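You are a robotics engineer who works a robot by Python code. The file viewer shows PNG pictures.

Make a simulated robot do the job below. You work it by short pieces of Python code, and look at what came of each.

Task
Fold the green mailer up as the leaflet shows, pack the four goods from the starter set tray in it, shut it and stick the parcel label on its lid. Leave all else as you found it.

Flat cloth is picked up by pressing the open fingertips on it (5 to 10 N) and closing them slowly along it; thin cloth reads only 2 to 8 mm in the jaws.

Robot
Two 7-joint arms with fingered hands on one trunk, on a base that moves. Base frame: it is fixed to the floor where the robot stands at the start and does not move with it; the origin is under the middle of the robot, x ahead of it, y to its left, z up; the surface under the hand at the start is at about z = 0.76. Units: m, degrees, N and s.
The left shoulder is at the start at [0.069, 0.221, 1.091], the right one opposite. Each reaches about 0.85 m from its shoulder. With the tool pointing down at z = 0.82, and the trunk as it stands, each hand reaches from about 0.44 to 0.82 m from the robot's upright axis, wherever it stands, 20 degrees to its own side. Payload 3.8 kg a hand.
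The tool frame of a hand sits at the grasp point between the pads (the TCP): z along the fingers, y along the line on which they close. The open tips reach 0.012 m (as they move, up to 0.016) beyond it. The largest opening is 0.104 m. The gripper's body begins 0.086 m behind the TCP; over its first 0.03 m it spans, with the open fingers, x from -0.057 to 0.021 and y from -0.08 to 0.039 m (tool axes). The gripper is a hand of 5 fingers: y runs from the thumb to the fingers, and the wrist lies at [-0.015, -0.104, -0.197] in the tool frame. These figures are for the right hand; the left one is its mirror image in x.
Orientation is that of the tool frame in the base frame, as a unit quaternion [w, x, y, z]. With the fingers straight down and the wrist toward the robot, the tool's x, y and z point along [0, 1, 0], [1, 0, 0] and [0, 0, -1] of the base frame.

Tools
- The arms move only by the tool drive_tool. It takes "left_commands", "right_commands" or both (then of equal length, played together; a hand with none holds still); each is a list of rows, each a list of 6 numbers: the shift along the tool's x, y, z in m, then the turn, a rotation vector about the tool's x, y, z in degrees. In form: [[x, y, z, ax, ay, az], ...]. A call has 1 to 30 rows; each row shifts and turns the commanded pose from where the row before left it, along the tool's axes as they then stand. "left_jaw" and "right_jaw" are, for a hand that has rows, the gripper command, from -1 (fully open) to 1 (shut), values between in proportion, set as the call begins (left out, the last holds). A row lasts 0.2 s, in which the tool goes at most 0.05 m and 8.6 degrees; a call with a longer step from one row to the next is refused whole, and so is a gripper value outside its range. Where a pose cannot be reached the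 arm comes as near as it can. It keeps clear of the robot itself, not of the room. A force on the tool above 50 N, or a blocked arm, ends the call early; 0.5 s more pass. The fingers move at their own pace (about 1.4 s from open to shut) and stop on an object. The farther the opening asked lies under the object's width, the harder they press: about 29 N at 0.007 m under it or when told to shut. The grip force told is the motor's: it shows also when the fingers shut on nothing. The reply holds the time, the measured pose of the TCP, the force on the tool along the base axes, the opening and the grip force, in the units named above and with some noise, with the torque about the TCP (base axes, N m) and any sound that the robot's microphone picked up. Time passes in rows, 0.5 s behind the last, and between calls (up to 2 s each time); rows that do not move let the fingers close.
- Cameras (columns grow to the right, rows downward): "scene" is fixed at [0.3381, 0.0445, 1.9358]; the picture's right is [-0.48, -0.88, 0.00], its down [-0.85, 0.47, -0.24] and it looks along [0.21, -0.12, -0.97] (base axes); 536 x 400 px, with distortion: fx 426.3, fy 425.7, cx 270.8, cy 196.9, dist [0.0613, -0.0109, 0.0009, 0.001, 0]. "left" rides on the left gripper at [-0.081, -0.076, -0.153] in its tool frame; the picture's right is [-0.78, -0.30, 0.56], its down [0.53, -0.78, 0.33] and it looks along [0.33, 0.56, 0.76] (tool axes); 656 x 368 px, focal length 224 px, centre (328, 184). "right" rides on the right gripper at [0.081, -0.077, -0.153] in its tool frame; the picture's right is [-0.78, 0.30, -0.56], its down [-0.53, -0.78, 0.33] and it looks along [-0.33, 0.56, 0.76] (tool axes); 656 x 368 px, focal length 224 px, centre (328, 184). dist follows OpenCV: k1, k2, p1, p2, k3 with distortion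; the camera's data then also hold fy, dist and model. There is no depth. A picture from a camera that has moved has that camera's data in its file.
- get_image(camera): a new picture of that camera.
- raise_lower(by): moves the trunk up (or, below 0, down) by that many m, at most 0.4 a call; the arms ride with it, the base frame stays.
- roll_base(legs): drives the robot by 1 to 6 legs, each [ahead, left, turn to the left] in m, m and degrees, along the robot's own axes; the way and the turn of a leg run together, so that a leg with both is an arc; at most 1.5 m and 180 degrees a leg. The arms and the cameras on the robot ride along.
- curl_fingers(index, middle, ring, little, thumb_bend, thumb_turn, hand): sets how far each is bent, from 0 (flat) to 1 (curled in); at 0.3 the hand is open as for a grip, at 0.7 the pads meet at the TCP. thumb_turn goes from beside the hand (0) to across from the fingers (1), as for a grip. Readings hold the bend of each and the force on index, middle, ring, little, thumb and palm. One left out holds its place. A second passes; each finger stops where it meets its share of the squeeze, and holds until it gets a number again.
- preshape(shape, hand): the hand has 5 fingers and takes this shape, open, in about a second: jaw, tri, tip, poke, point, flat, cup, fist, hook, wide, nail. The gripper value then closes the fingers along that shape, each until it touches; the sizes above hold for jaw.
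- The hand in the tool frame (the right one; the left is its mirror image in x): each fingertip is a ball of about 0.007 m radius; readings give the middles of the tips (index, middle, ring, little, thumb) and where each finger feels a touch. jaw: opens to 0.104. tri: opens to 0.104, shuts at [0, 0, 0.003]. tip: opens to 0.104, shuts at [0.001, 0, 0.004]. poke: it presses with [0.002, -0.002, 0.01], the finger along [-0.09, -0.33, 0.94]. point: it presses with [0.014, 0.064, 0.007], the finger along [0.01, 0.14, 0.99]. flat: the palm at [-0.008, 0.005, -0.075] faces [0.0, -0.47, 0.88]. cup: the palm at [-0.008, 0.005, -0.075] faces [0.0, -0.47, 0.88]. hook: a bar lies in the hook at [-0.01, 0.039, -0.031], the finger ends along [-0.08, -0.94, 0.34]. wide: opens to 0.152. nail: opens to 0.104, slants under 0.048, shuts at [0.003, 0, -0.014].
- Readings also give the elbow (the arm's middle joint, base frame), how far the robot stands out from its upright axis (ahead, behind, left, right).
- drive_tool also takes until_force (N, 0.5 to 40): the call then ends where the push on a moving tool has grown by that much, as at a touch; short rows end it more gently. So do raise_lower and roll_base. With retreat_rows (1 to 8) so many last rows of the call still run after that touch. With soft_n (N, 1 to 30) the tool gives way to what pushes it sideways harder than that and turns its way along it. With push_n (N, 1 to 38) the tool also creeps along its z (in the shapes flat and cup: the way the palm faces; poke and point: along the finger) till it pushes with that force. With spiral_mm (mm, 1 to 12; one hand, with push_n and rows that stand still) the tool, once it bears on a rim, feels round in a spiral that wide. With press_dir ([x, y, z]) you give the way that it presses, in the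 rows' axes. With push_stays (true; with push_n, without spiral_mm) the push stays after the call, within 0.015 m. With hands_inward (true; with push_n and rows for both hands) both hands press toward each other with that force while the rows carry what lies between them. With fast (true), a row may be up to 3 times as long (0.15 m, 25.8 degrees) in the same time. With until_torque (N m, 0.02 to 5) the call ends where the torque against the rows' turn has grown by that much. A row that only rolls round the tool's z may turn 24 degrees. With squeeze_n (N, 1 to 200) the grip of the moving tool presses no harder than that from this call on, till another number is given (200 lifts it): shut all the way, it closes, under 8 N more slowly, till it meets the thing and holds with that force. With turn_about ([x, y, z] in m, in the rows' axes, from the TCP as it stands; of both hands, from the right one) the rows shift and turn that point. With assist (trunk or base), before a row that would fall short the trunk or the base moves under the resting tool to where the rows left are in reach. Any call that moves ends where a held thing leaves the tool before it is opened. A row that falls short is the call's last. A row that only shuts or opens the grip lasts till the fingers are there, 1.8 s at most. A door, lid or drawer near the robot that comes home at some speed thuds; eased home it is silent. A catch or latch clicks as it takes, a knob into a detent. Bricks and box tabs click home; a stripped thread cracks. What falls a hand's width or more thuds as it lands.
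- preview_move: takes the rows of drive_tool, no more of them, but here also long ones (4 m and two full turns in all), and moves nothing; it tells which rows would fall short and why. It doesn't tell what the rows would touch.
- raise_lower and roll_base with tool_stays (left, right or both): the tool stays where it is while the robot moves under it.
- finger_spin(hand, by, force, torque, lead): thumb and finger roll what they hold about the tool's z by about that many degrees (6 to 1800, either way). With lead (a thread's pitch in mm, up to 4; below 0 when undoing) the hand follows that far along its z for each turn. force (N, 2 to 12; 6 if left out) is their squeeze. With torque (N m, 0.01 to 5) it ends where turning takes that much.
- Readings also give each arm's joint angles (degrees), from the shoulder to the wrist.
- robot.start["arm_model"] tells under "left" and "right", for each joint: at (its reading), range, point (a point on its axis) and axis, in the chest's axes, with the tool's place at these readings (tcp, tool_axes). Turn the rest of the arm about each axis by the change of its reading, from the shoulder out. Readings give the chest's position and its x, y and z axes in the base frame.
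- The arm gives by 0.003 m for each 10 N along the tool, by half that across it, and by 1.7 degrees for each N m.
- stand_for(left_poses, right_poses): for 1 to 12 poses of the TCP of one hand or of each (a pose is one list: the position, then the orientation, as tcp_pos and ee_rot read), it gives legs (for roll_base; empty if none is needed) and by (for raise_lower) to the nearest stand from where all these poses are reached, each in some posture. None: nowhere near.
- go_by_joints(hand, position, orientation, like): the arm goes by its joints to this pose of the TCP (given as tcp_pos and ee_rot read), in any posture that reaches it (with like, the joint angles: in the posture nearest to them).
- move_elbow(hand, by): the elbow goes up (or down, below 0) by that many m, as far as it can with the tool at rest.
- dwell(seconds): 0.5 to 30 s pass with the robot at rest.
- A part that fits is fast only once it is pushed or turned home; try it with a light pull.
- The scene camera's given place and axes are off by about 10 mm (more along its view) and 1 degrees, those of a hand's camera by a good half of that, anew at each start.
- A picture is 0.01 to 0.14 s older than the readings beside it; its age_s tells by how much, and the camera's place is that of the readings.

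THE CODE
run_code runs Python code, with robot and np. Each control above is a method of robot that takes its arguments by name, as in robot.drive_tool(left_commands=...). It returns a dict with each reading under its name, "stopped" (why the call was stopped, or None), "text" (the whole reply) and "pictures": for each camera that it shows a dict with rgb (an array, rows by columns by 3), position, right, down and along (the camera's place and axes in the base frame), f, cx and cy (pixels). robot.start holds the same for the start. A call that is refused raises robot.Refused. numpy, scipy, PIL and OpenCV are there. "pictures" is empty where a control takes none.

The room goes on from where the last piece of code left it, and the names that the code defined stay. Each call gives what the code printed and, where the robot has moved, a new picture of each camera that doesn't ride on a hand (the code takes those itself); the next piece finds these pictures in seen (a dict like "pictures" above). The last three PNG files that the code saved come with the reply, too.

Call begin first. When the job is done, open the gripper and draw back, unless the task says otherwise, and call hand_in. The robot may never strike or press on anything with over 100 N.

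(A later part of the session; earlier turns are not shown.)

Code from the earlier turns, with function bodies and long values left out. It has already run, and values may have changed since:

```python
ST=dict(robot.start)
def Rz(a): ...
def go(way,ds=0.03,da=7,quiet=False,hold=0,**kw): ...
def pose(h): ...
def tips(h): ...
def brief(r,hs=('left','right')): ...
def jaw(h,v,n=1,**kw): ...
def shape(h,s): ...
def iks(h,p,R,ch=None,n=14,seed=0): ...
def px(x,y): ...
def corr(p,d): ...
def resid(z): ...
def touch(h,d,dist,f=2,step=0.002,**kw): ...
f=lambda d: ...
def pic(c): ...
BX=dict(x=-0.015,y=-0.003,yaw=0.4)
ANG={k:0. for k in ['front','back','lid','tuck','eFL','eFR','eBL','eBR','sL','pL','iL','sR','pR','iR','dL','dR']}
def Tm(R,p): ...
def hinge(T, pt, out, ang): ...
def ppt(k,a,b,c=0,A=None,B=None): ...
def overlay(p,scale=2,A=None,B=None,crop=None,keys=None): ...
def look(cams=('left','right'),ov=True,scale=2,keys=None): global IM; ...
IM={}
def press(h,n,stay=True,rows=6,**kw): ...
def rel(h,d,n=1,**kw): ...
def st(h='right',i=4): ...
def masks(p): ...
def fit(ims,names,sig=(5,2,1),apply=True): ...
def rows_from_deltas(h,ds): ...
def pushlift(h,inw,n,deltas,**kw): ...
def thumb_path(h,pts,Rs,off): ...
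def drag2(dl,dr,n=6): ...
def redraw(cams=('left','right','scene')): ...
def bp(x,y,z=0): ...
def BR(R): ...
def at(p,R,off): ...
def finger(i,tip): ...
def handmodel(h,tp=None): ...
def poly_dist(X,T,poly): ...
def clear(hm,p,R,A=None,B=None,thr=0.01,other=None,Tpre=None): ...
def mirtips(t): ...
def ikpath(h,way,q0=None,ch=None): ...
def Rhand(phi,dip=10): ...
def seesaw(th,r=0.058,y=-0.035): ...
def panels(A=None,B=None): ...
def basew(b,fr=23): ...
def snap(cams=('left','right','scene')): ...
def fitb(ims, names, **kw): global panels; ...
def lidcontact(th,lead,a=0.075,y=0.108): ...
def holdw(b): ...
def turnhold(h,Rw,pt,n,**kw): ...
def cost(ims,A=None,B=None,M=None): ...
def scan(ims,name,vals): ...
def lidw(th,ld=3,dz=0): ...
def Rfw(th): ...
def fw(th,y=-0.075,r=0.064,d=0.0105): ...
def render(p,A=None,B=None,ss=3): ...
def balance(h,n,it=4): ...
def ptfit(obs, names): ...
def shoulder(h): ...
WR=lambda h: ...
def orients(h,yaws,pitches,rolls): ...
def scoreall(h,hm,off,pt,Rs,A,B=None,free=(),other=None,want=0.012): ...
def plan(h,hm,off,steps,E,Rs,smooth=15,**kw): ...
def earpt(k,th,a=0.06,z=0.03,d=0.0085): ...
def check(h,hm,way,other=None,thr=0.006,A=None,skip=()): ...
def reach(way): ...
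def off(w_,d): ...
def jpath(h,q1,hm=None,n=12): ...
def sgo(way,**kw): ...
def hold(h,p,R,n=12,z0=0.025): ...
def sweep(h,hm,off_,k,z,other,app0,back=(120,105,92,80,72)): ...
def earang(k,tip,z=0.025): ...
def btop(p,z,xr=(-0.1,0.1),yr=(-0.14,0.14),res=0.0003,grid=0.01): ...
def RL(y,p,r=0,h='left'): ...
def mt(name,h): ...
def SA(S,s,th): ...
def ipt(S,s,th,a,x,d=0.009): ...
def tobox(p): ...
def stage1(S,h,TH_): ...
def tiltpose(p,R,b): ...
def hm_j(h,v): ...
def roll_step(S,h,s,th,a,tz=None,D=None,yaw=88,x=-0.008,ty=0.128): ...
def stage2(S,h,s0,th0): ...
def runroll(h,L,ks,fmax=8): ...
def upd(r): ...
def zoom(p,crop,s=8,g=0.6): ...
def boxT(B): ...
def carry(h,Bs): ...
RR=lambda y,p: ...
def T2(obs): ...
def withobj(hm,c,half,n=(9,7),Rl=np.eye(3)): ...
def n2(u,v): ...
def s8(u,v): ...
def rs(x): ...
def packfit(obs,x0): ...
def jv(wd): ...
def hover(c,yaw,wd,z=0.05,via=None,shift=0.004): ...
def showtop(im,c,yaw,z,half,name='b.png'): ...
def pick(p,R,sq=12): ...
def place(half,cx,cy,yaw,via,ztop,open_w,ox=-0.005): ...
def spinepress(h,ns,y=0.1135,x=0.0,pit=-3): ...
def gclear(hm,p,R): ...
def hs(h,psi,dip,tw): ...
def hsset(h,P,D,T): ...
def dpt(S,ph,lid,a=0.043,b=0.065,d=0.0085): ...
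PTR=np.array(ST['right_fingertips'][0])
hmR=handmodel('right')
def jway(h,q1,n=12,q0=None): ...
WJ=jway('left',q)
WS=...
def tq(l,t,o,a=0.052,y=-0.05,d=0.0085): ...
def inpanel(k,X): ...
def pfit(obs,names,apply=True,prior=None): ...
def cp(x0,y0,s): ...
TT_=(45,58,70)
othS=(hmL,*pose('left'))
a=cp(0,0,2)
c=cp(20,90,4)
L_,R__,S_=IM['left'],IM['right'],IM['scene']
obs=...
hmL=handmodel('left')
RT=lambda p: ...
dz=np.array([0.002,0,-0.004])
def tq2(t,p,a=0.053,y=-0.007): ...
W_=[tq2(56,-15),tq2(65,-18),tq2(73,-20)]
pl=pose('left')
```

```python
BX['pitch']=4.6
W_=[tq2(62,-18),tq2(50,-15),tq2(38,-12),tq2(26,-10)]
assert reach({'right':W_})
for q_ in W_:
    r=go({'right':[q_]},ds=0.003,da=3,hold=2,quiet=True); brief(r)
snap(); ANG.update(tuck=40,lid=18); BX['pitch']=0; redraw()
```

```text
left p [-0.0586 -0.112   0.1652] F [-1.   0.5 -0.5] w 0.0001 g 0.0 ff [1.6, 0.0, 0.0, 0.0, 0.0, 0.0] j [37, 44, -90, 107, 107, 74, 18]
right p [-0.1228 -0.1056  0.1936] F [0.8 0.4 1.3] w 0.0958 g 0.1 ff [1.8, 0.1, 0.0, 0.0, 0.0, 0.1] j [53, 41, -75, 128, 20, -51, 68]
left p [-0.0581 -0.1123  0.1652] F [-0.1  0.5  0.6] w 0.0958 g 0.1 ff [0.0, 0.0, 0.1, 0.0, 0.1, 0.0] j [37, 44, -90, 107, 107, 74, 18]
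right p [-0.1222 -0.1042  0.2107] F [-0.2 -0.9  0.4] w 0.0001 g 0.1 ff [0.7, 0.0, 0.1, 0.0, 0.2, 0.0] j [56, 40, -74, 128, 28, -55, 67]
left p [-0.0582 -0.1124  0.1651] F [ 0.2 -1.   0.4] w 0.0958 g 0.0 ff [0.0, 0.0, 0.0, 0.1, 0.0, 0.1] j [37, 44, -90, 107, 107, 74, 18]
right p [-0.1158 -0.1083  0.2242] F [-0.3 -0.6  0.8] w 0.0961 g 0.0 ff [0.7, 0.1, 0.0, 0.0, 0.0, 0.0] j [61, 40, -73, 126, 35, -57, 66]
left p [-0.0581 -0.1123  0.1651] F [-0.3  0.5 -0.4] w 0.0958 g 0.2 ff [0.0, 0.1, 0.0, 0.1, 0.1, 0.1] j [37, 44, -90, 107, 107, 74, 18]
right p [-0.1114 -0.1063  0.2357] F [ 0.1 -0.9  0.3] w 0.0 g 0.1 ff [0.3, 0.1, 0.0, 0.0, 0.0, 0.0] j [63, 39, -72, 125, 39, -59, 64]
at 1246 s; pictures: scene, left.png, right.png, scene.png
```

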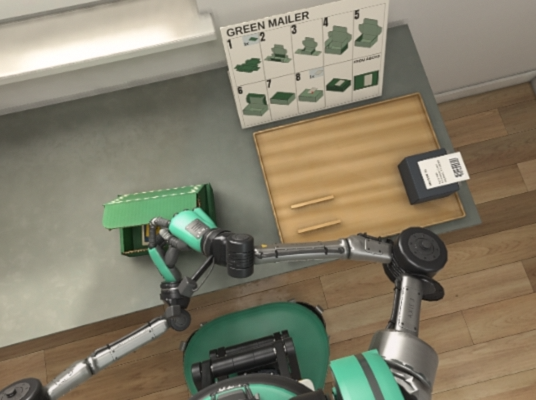

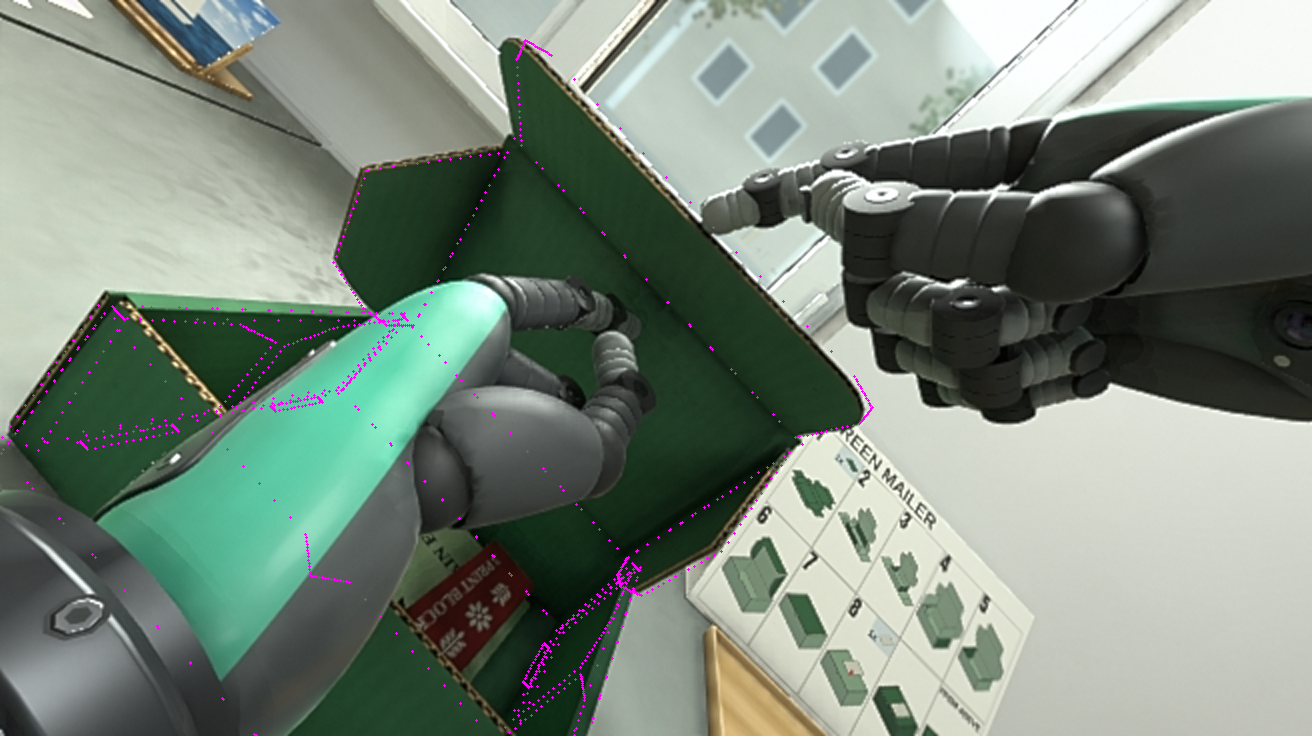

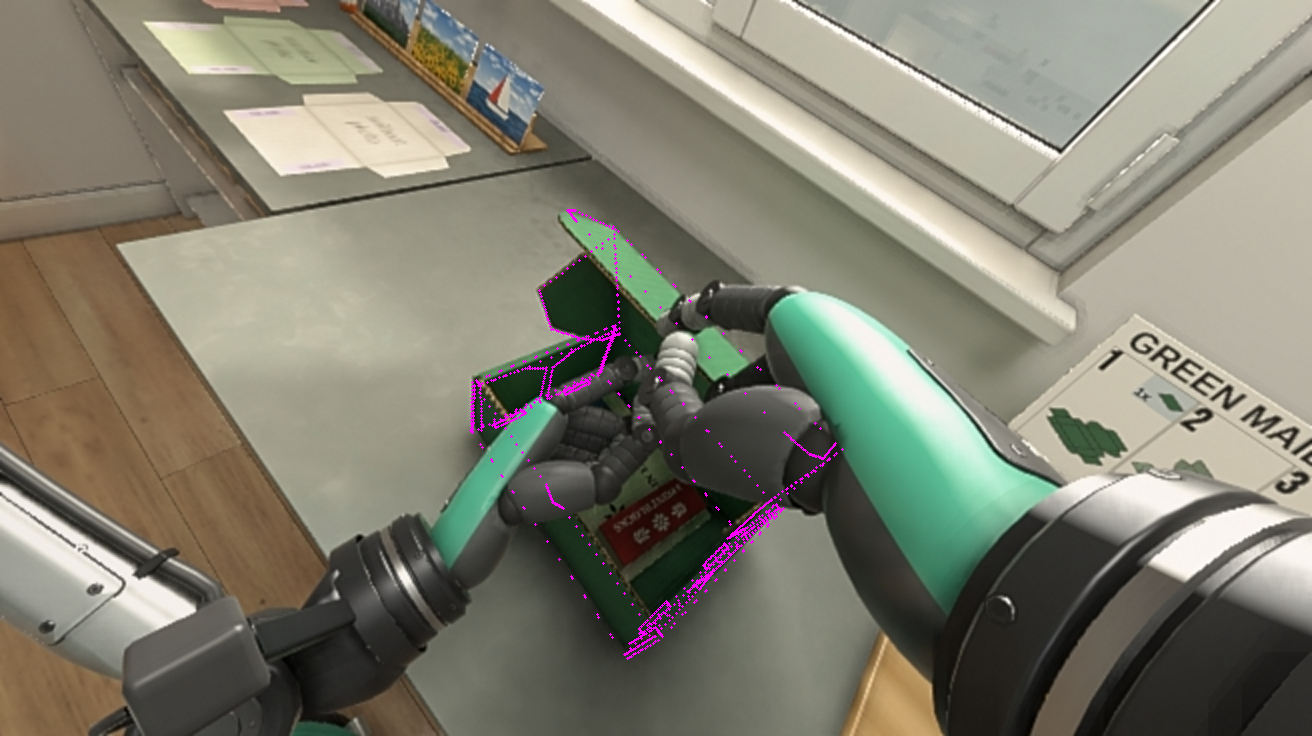

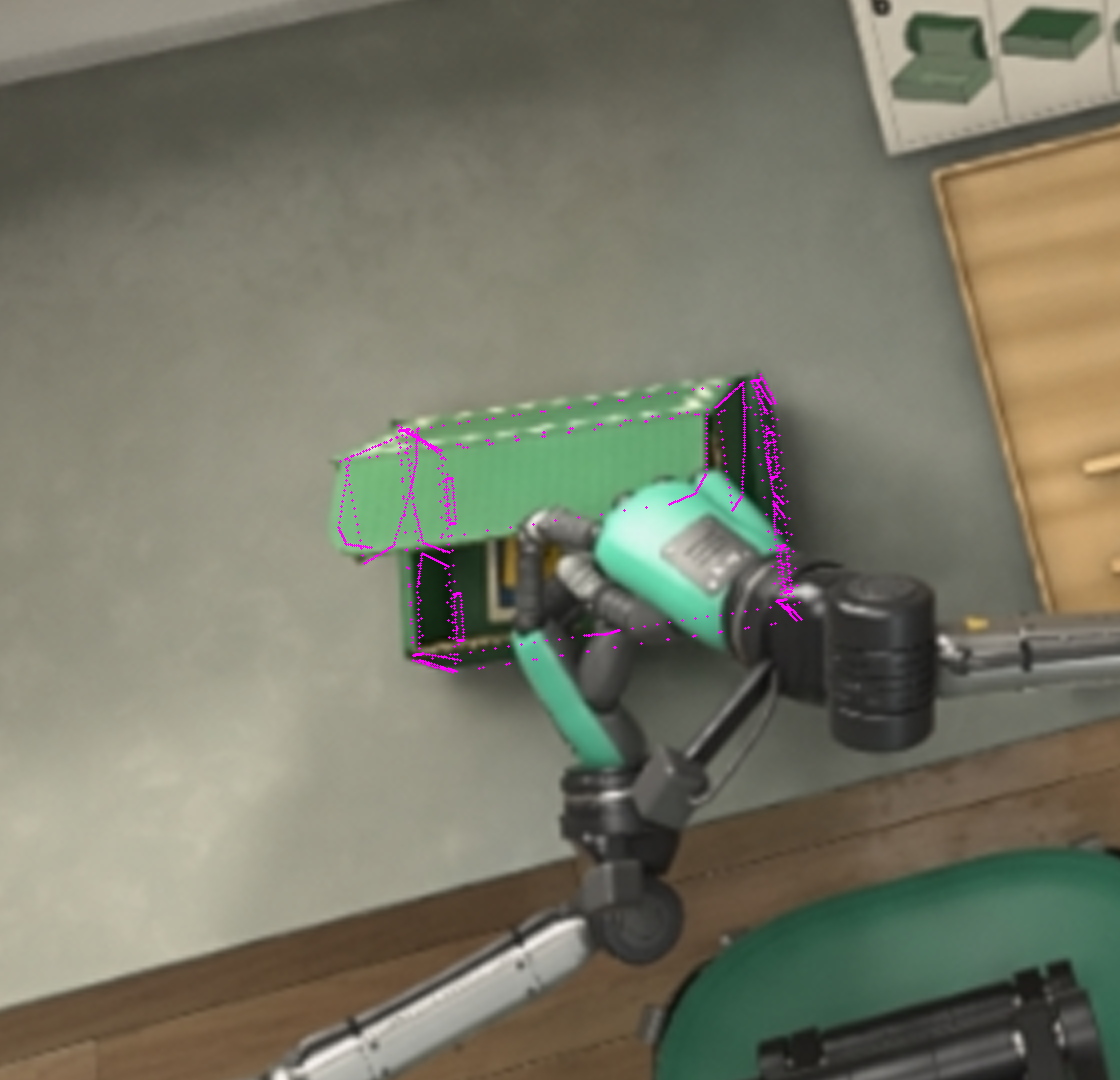

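```python
p0=pose('right')
W_=[off(p0,[0.0,0,0.03]),off(p0,[0.0,-0.06,0.06]),(bp(-0.06,-0.21,0.24),RL(60,-10,10,'right'))]
print(check('right',hmR,W_,thr=0.005,other=(hmL,*pose('left'))),ikpath('right',W_))
r=sgo({'right':W_[:1]},ds=0.005); r=sgo({'right':W_[1:]},ds=0.02)
snap(); fit([IM['left'],IM['right']],['lid','tuck','x','y','yaw'],sig=(3,1)); redraw()
```

```text
seg 0 {('tuck', 'indextip'): 4}
False [([66, 38, -69, 126, 44, -62, 64], np.float64(0.0), 18, [-0.27, -0.55, 0.35]), ([67, 51, -64, 132, 55, -60, 59], np.float64(0.0), 12, [-0.3, -0.6, 0.38]), ([61, 65, -62, 121, 91, -48, -5], np.float64(0.0), 23, [-0.36, -0.65, 0.39])]
right p [-0.1106 -0.1079  0.2643] F [-0.8 -0.5  0.7] w 0.0 g 0.0 ff [0.0, 0.1, 0.0, 0.1, 0.1, 0.1] j [66, 38, -70, 126, 44, -62, 64]
right p [-0.1001 -0.2704  0.2405] F [0.2 0.4 0.1] w 0.0 g 0.1 ff [0.0, 0.0, 0.0, 0.1, 0.0, 0.1] j [63, 66, -64, 122, 92, -47, -5]
{'lid': 15.6, 'tuck': 36.1, 'x': -0.0154, 'y': -0.0626, 'yaw': -6.7}
at 1250 s; pictures: scene, left.png, right.png, scene.png
```

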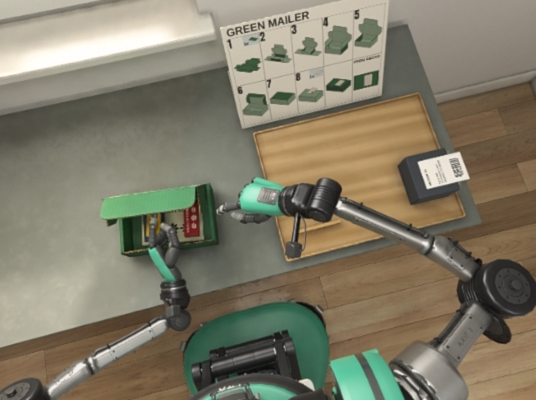

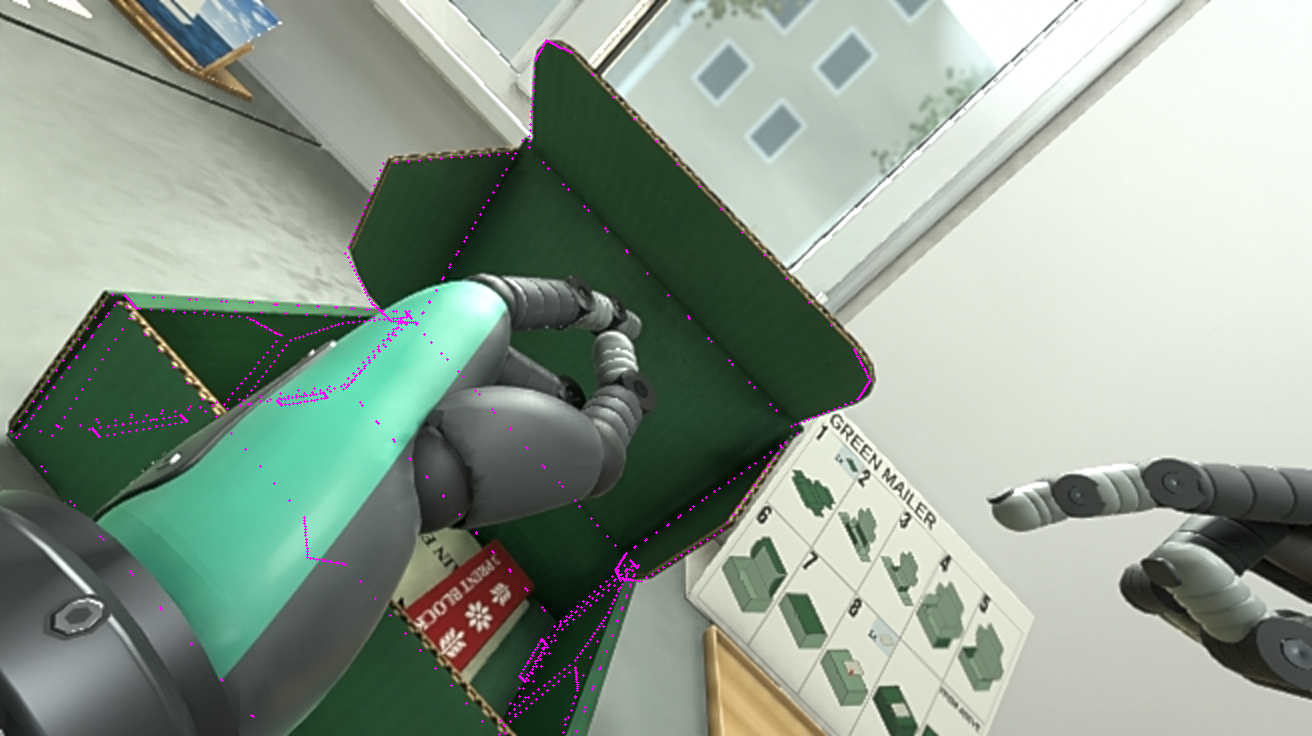

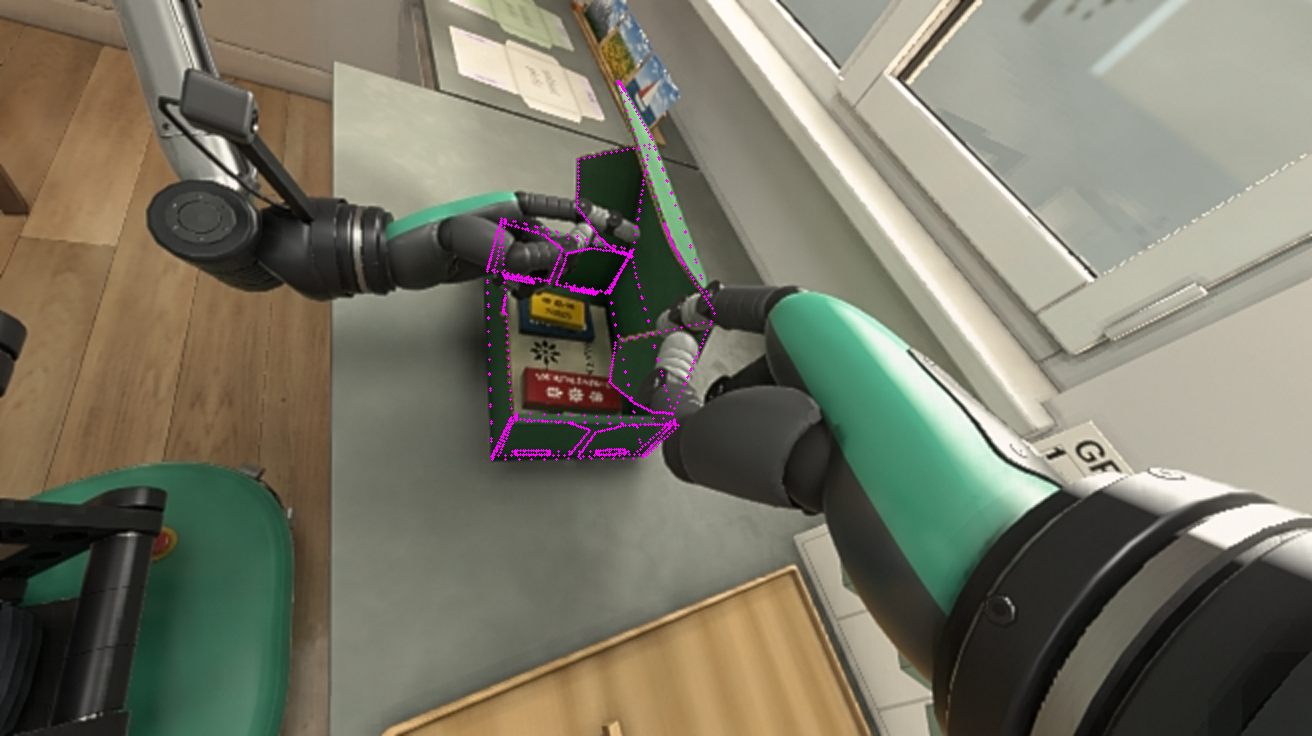

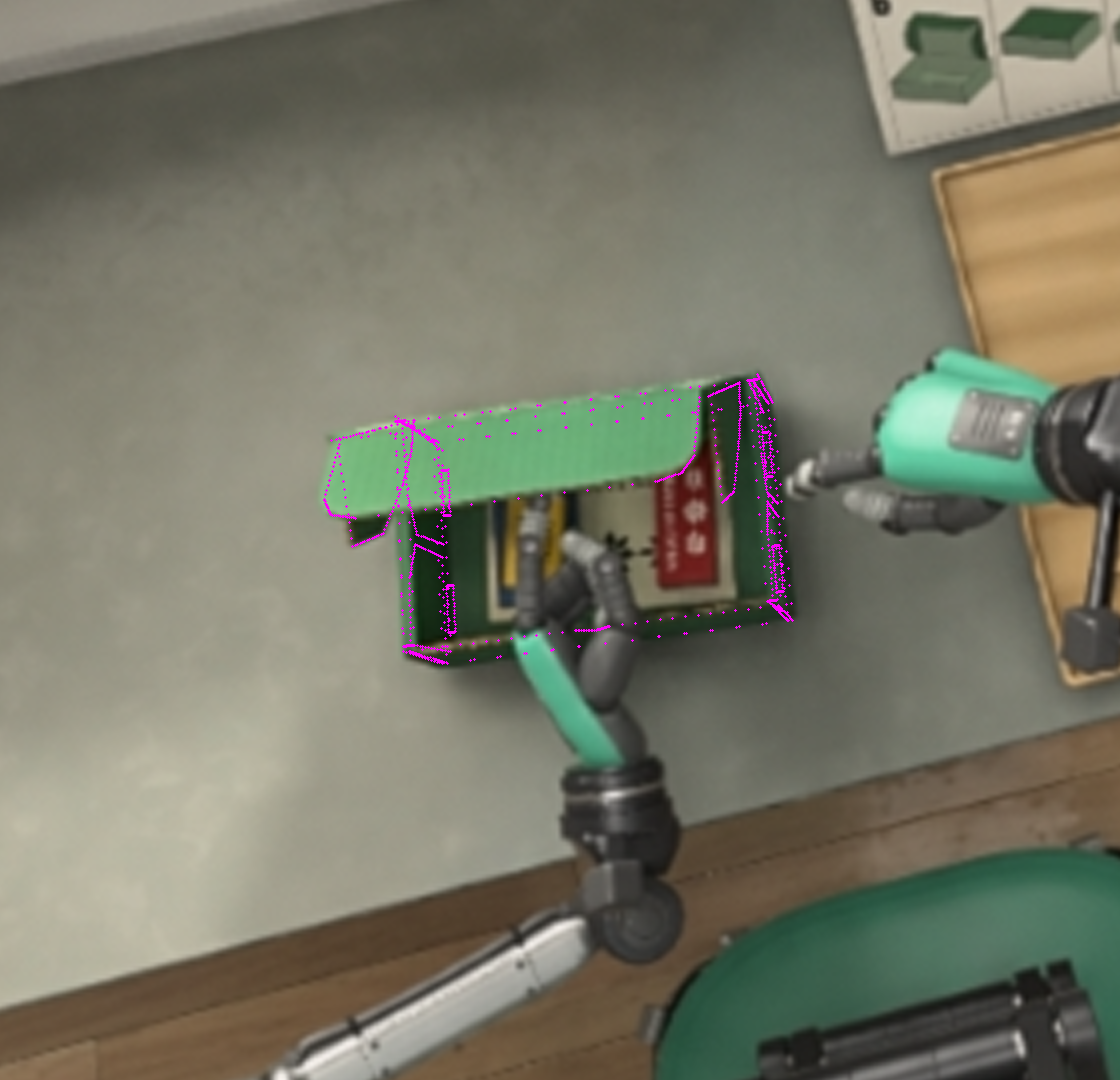

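```python
Bnow=dict(BX); BT={'x':-0.07,'y':-0.085,'yaw':22.0}
BX.update(BT)
res=[]
for v in (0.0,-0.4):
  hm=hm_j('left',v); tp=mt('jaw0','left')+(mt('jaw-1','left')-mt('jaw0','left'))*(-v)
  for yw in range(70,116,5):
    for pt in (-40,-30,-20,-10):
      for rl in (-20,-10,0,10,20):
        R=RL(yw,pt,rl)
        q=at(bp(0.0865,-0.01,0.06),R,tp[0])
        th=tobox(q[0]+R@tp[4])
        if abs(th[0]-0.0872)>0.003: continue
        ds=[c for l in (15,50,88) for c in clear(hm,*q,A={'lid':l,'back':90},thr=0.02) if c[2] not in('indextip','thumbtip') or c[1]=='table']
        d=min(ds) if ds else (20,)
        if d[0]>=1:
            s=iks('left',*q,n=3)
            if s: res.append((d,v,yw,pt,rl,th.round(3).tolist(),round(s[0][1]),s[0][0].round().astype(int).tolist()))
for r_ in sorted(res,key=lambda r:-r[0][0])[:20]: print(r_)
BX.update(Bnow)
```

```text
((5, 'back', 'index'), 0.0, 85, -40, 20, [0.088, 0.04, 0.016], 32, [55, 30, -78, 34, -14, 71, 74])
((5, 'back', 'thumb'), 0.0, 85, -30, 20, [0.087, 0.046, 0.025], 46, [58, 36, -81, 48, -22, 61, 86])
((4, 'back', 'thumb'), 0.0, 85, -20, 20, [0.087, 0.052, 0.035], 53, [62, 39, -85, 55, -32, 56, 99])
((4, 'back', 'thumb'), 0.0, 85, -10, 20, [0.086, 0.055, 0.046], 57, [68, 39, -89, 59, -42, 54, 113])
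((4, 'back', 'thumb'), -0.4, 85, -30, 20, [0.086, 0.064, 0.016], 45, [57, 37, -81, 47, -22, 62, 85])
((4, 'back', 'thumb'), -0.4, 85, -20, 20, [0.086, 0.07, 0.03], 53, [62, 40, -84, 55, -32, 56, 98])
((3, 'back', 'thumb'), -0.4, 85, -10, 20, [0.085, 0.074, 0.044], 58, [67, 40, -89, 60, -42, 55, 112])
((2, 'back', 'thumb'), 0.0, 85, -10, 10, [0.087, 0.055, 0.047], 53, [70, 45, -94, 72, -47, 41, 115])
((1, 'back', 'thumb'), -0.4, 85, -10, 10, [0.085, 0.075, 0.045], 54, [70, 47, -93, 73, -48, 41, 114])
at 1250 s; pictures: none, as the robot has not moved
```

```python
hmL=handmodel('left'); oR=(hmR,*pose('right'))
p0=pose('left')
WO=[(p0[0]+[-0.02,0,0.0],p0[1])]+WS[:3][::-1]+[WJ[-1]]
print(check('left',hmL,WO,thr=0.012,other=oR))
r=sgo({'left':WO},ds=0.02,da=6)
BX.update(BT); RBS=RL(85,-15,18); BX.update(Bnow)
tgt=(np.array([-0.06,0.19,0.13]),RBS)
s=iks('left',*tgt,n=6); print([(o[0].round(),round(o[1])) for o in s])
q=min(s,key=lambda o:np.abs(o[0]-np.array([65,45,-89,70,-42,52,113])).sum())[0]
jpath('left',q,hmL,8); WJ2=jway('left',q); print(reach({'left':WJ2}))
```

```text
True
left p [-0.1684  0.1018  0.1828] F [-0.1  0.2  0.2] w 0.0958 g 0.2 ff [0.0, 0.1, 0.0, 0.0, 0.1, 0.0] j [44, 84, -98, 99, 47, 69, 94]
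[(array([ 63.,  66., -77.,  63., -36.,  75.,  98.]), 40)]
0.0 [-0.17  0.1   0.18] zmin 0.13 xmax -0.11 elbow [-0.46  0.33  0.41] []
0.14 [-0.16  0.09  0.18] zmin 0.14 xmax -0.11 elbow [-0.45  0.33  0.4 ] []
0.29 [-0.16  0.09  0.18] zmin 0.15 xmax -0.1 elbow [-0.43  0.33  0.4 ] []
0.43 [-0.15  0.09  0.17] zmin 0.15 xmax -0.08 elbow [-0.42  0.32  0.39] []
0.57 [-0.13  0.11  0.15] zmin 0.15 xmax -0.06 elbow [-0.41  0.32  0.39] []
0.71 [-0.11  0.13  0.14] zmin 0.16 xmax -0.04 elbow [-0.39  0.31  0.39] []
0.86 [-0.09  0.16  0.13] zmin 0.16 xmax -0.02 elbow [-0.38  0.31  0.39] []
1.0 [-0.06  0.19  0.13] zmin 0.15 xmax 0.0 elbow [-0.37  0.3   0.39] []
True
at 1254 s; pictures: scene
```

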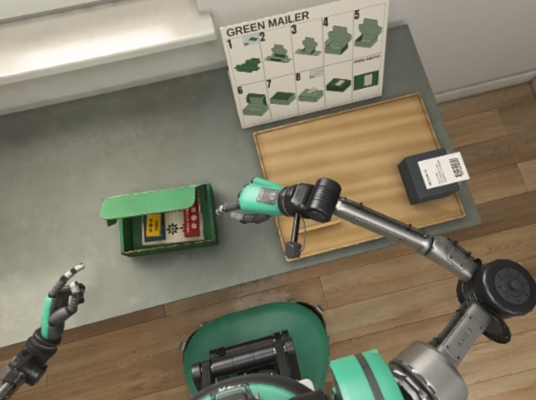

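```python
r=go({'left':WJ2},ds=0.02,da=7)
shape('left','jaw'); jaw('left',0.0); shape('right','jaw'); jaw('right',jv(0.028))
hmL=handmodel('left'); hmR=handmodel('right'); print(ST['right_fingertips'],ST['left_fingertips'])
snap(); fit([IM['left'],IM['right']],['lid','tuck','x','y','yaw'],sig=(3,1)); redraw()
for pt in (-20,-10,0):
    q=(bp(-0.077,-0.035,0.062),RL(0,pt,0,'right')); print(pt,clear(hmR,*q,thr=0.02),[(o[0].round(),round(o[1])) for o in iks('right',*q,n=2)])
```

```text
left p [-0.0566  0.1897  0.1302] F [0.1 0.4 0. ] w 0.0958 g 0.1 ff [0.0, 0.1, 0.0, 0.1, 0.0, 0.0] j [77, 66, -98, 63, -26, 72, 94]
[[0.0057, 0.0215, 0.0043], [-0.0109, 0.0208, 0.0038], [-0.0267, 0.0219, 0.0003], [-0.0416, 0.0233, -0.0117], [0.0003, -0.0226, 0.003]] [[-0.0055, 0.0334, 0.0041], [0.0117, 0.0323, 0.0035], [0.0261, 0.034, -0.0001], [0.043, 0.0365, -0.0116], [0.0, -0.0343, 0.003]]
{'lid': 14.0, 'tuck': 42.7, 'x': -0.0162, 'y': -0.0582, 'yaw': -6.0}
-20 [(11, 'front', 'littletip'), (11, 'front', 'thumbtip'), (13, 'front', 'middletip'), (13, 'front', 'ringtip'), (14, 'front', 'indextip'), (15, 'front', 'little'), (17, 'front', 'middle'), (19, 'front', 'index'), (19, 'front', 'ring')] [(array([ 17.,   1., -62.,  97., -41., -80.,  69.]), 24)]
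-10 [(13, 'front', 'littletip'), (13, 'front', 'middletip'), (13, 'front', 'thumbtip'), (14, 'front', 'indextip'), (14, 'front', 'ringtip'), (17, 'front', 'little'), (20, 'front', 'middle')] [(array([ 27.,   3., -66.,  97., -22., -88.,  70.]), 26)]
0 [(13, 'front', 'middletip'), (14, 'front', 'indextip'), (14, 'front', 'ringtip'), (14, 'front', 'thumbtip'), (16, 'front', 'littletip'), (19, 'front', 'little')] [(array([  89.,    2., -118.,   95., -136.,   75.,  -63.]), 25), (array([ 48.,   8., -79.,  95.,   8., -92.,  83.]), 23)]
at 1265 s; pictures: scene, left.png, right.png, scene.png
```

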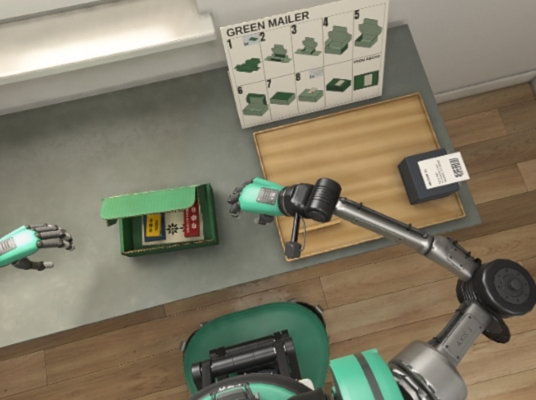

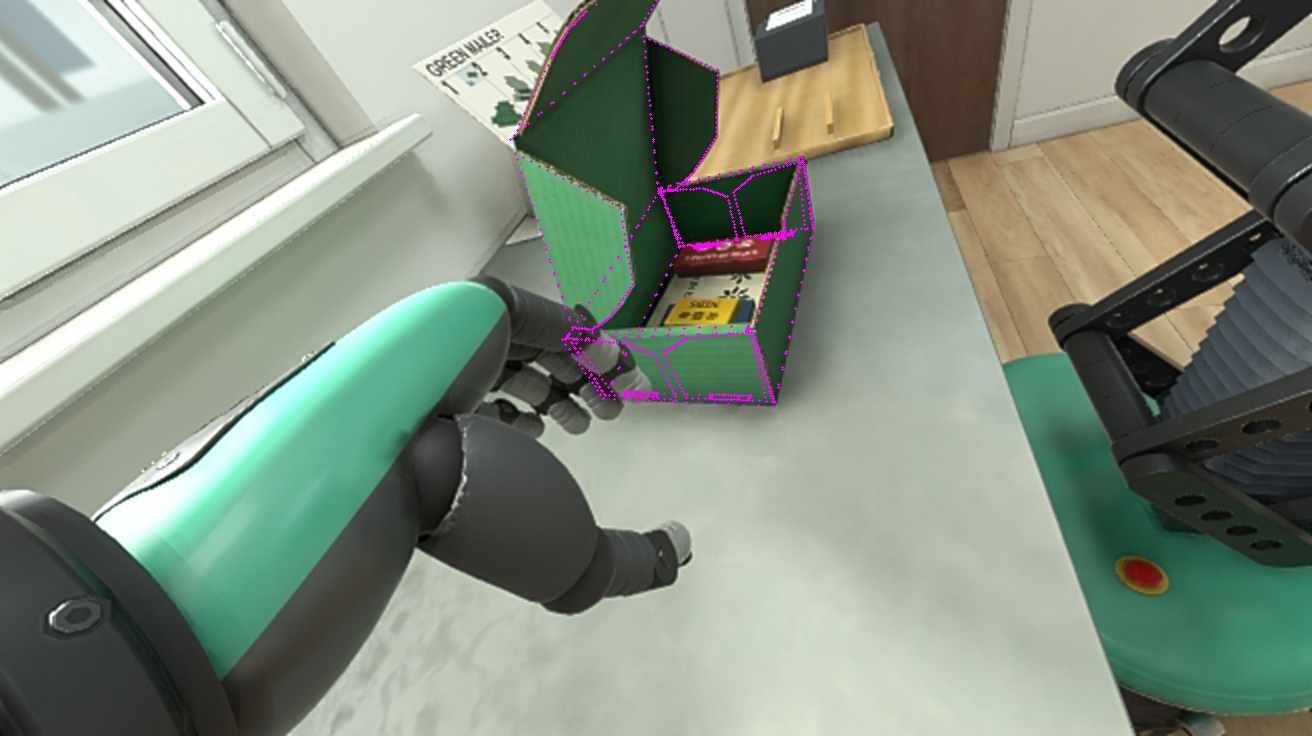

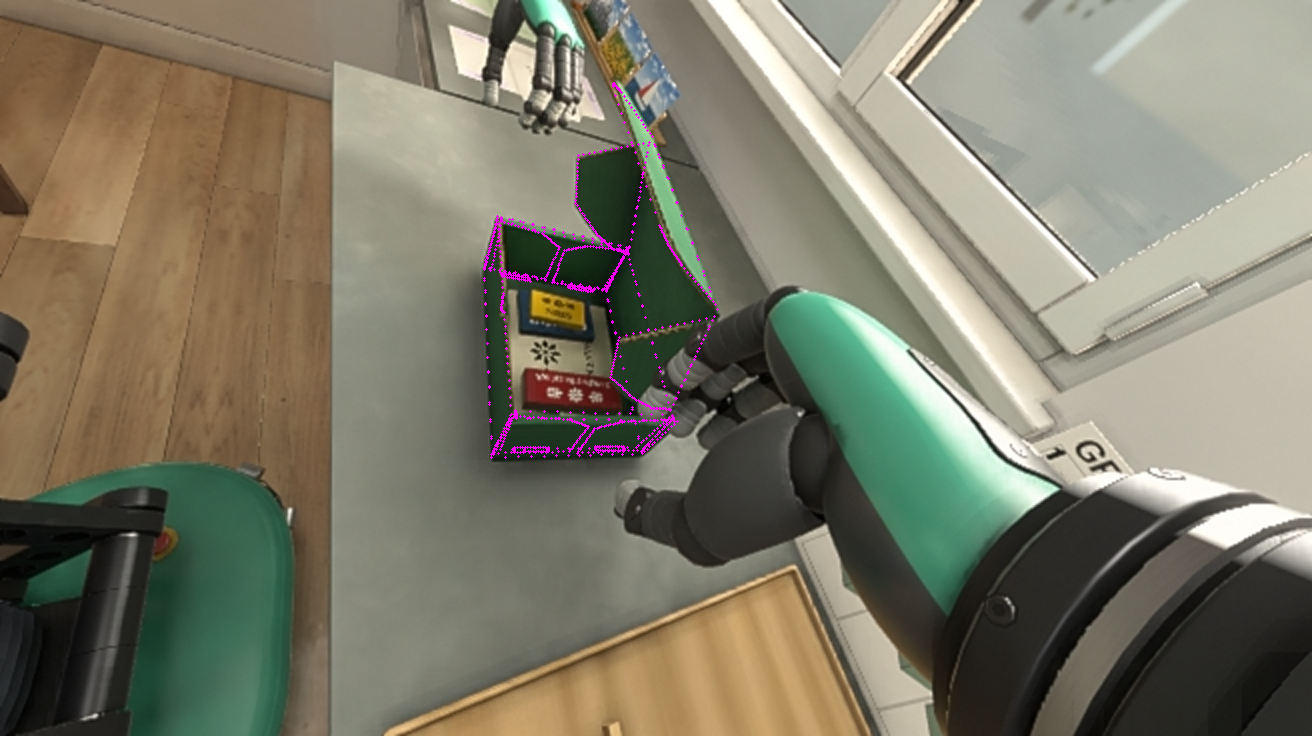

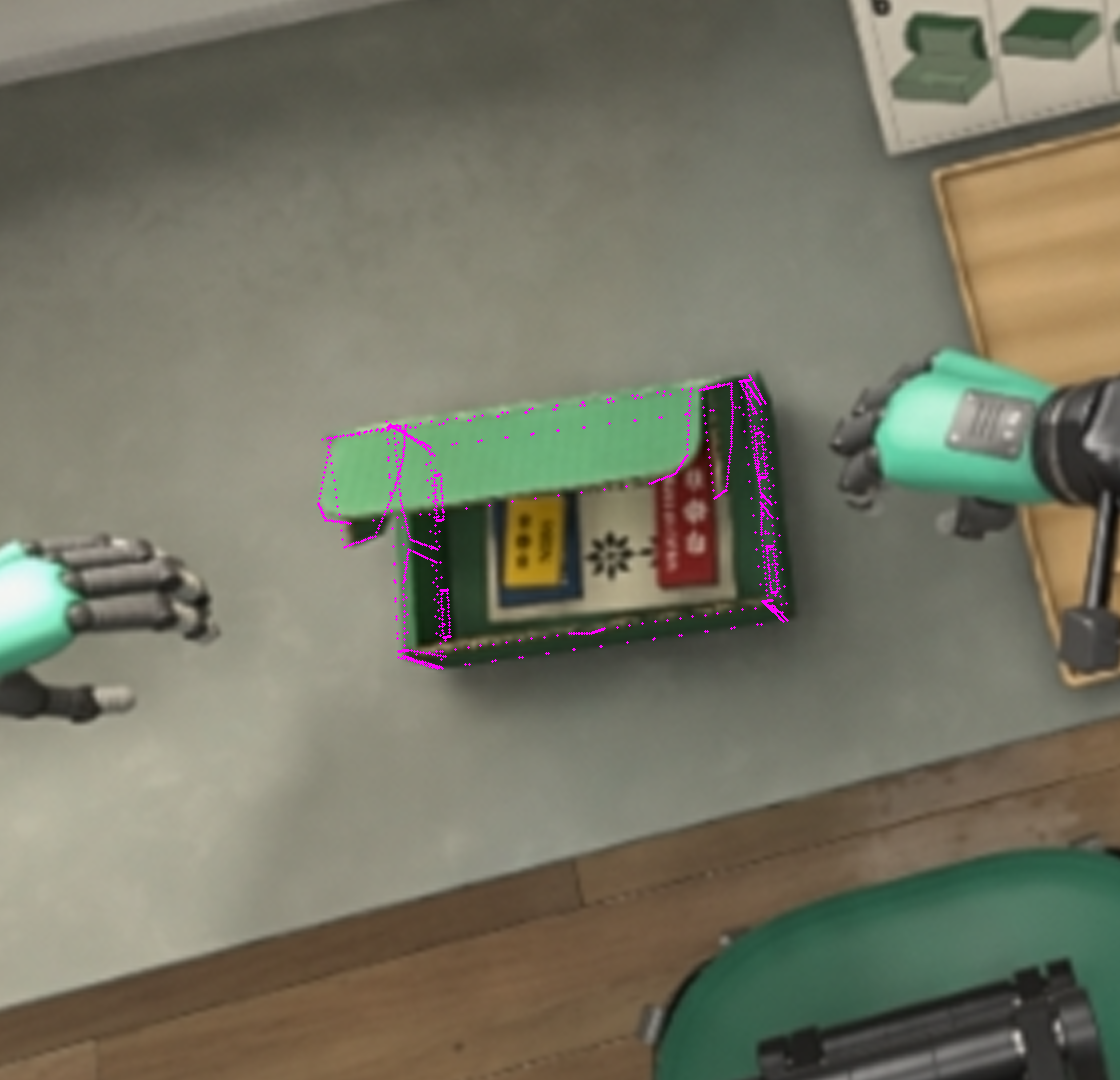

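```python
from scipy.optimize import brentq
Bnow=dict(BX); Anow=dict(ANG)
def Aof(al,ta): return {'lid':90-al-(ANG['back']-90),'tuck':ta}
def shutpose(tp,al,ta,a,gap,y=0.02,yw=0,rl=0,pmax=5,d=0.009):
    A=Aof(al,ta); X=ppt('tuck',a,y,-d,A); Ti=np.linalg.inv(panels(A)['lid'][0])
    def g(pt):
        p,R=at(X,RL(yw,pt,rl,'right'),tp[4]); F=(p+tp[:3]@R.T)@Ti[:3,:3].T+Ti[:3,3]
        return (-F[:,2]-0.008).min()-gap
    lo,hi=-60,60
    pt=brentq(g,lo,hi) if g(lo)*g(hi)<0 else pmax
    return pt
def thumbpose(tp,al,ta,a,pt,y=0.02,yw=0,rl=0,d=0.009):
    return at(ppt('tuck',a,y,-d,Aof(al,ta)),RL(yw,pt,rl,'right'),tp[4])
BX.update(BT); ANG['back']=91
tp=mt('jaw0','right'); hm=hm_j('right',0.0)
tpl=np.array(ST['left_fingertips']); QB=at(bp(0.0865,-0.01,0.06),RL(85,-15,18),tpl[0]); oB=(hmL,*QB)
print(clear(hmL,*QB,A=Aof(72,40),thr=0.02),tobox(QB[0]+QB[1]@tpl[4]))
PATH=[(72,40,.056),(69,52,.055),(65,65,.053),(59,80,.05),(51,94,.047),(43,103,.045),(35,106,.044),(28,106,.044),(22,106,.044)]
W_=[]
for al,ta,a_ in PATH:
    pt0=shutpose(tp,al,ta,a_,0); pt=min(pt0,-5)
    q=thumbpose(tp,al,ta,a_,pt); W_.append(q)
    print(al,ta,round(pt0,1),inpanel if False else '',clear(hm,*q,A=Aof(al,ta),thr=0.008,other=oB))
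s=iks('right',*W_[0],n=6); print([(o[0].round(),round(o[1])) for o in s])
print(ikpath('right',W_,q0=[60,30,-70,110,30,-70,70]))
BX.update(Bnow); ANG.update(Anow)
```

```text
[(1, 'back', 'thumbtip'), (3, 'back', 'indextip'), (4, 'back', 'thumb'), (7, 'back', 'index'), (7, 'lid', 'index'), (7, 'lid', 'indextip'), (8, 'lid', 'thumb'), (17, 'lid', 'thumbtip'), (19, 'back', 'middletip'), (20, 'dL', 'thumb')] [0.0864 0.0555 0.0418]
72 40 37.0  [(0, 'tuck', 'thumbtip'), (7, 'tuck', 'thumb')]
69 52 24.4  [(0, 'tuck', 'thumbtip')]
65 65 12.1  [(0, 'tuck', 'thumbtip')]
59 80 0.9  [(0, 'tuck', 'thumbtip'), (4, 'lid', 'indextip'), (4, 'lid', 'middletip'), (7, 'lid', 'ringtip')]
51 94 -6.8  [(0, 'lid', 'middletip'), (0, 'tuck', 'thumbtip'), (1, 'lid', 'indextip'), (4, 'lid', 'ringtip')]
43 103 -12.3  [(0, 'lid', 'middletip'), (0, 'tuck', 'thumbtip'), (1, 'lid', 'indextip'), (4, 'lid', 'ringtip')]
35 106 -18.7  [(0, 'lid', 'middletip'), (0, 'tuck', 'thumbtip'), (1, 'lid', 'indextip'), (4, 'lid', 'ringtip')]
28 106 -25.7  [(0, 'lid', 'middletip'), (0, 'tuck', 'thumbtip'), (1, 'lid', 'indextip'), (4, 'lid', 'ringtip')]
22 106 -31.7  [(0, 'lid', 'middletip'), (0, 'tuck', 'thumbtip'), (1, 'lid', 'indextip'), (4, 'front', 'thumbtip'), (4, 'lid', 'ringtip')]
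[(array([ 89.,  16., -87., 105.,  47., -77.,  70.]), 38), (array([ 107.,   14., -103.,  105., -123.,   65.,  -99.]), 37)]
[([83, 15, -81, 105, 43, -81, 67], np.float64(0.0), 34, [-0.2, -0.44, 0.41]), ([86, 17, -86, 108, 43, -79, 72], np.float64(0.0), 36, [-0.2, -0.45, 0.42]), ([84, 18, -89, 111, 41, -78, 74], np.float64(0.0), 33, [-0.21, -0.46, 0.41]), ([80, 19, -90, 112, 36, -78, 75], np.float64(0.0), 32, [-0.21, -0.46, 0.39]), ([73, 20, -89, 114, 27, -79, 75], np.float64(0.0), 30, [-0.22, -0.47, 0.36]), ([63, 22, -87, 116, 13, -79, 73], np.float64(0.0), 28, [-0.25, -0.48, 0.31]), ([49, 23, -82, 118, -3, -76, 69], np.float64(0.0), 26, [-0.29, -0.48, 0.26]), ([35, 24, -77, 118, -20, -70, 66], np.float64(0.0), 26, [-0.34, -0.49, 0.22]), ([24, 24, -72, 117, -33, -61, 66], np.float64(0.0), 27, [-0.39, -0.49, 0.2])]
at 1265 s; pictures: none, as the robot has not moved
```

```python
BX['y']=-0.061
Rg=RL(4,-10,0,'right')
W_=[(bp(-0.10,-0.15,0.17),RL(35,-12,0,'right')),(bp(-0.085,-0.05,0.115),Rg),(bp(-0.077,-0.035,0.10),Rg)]
print(check('right',hmR,W_+[(bp(-0.077,-0.035,0.062),Rg)],thr=0.008),ikpath('right',W_))
r=sgo({'right':W_},ds=0.02)
snap(('right','scene')); fit([IM['right']],['lid','x','y','yaw'],sig=(3,1)); redraw(('right','scene'))
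```

```text
True [([49, 50, -72, 136, 19, -67, 56], np.float64(0.0), 8, [-0.33, -0.6, 0.32]), ([38, 11, -71, 109, -9, -95, 72], np.float64(0.0), 20, [-0.32, -0.43, 0.22]), ([32, 6, -67, 104, -16, -91, 67], np.float64(0.0), 24, [-0.34, -0.4, 0.2])]
right p [-0.0944 -0.0869  0.1   ] F [-0.2 -0.4 -1.1] w 0.0283 g 0.1 ff [0.0, 0.0, 0.0, 0.0, 0.0, 0.0] j [46, 11, -79, 103, -4, -93, 80]
{'lid': 13.3, 'x': -0.0198, 'y': -0.0612, 'yaw': -6.3}
at 1268 s; pictures: scene, right.png, scene.png
```

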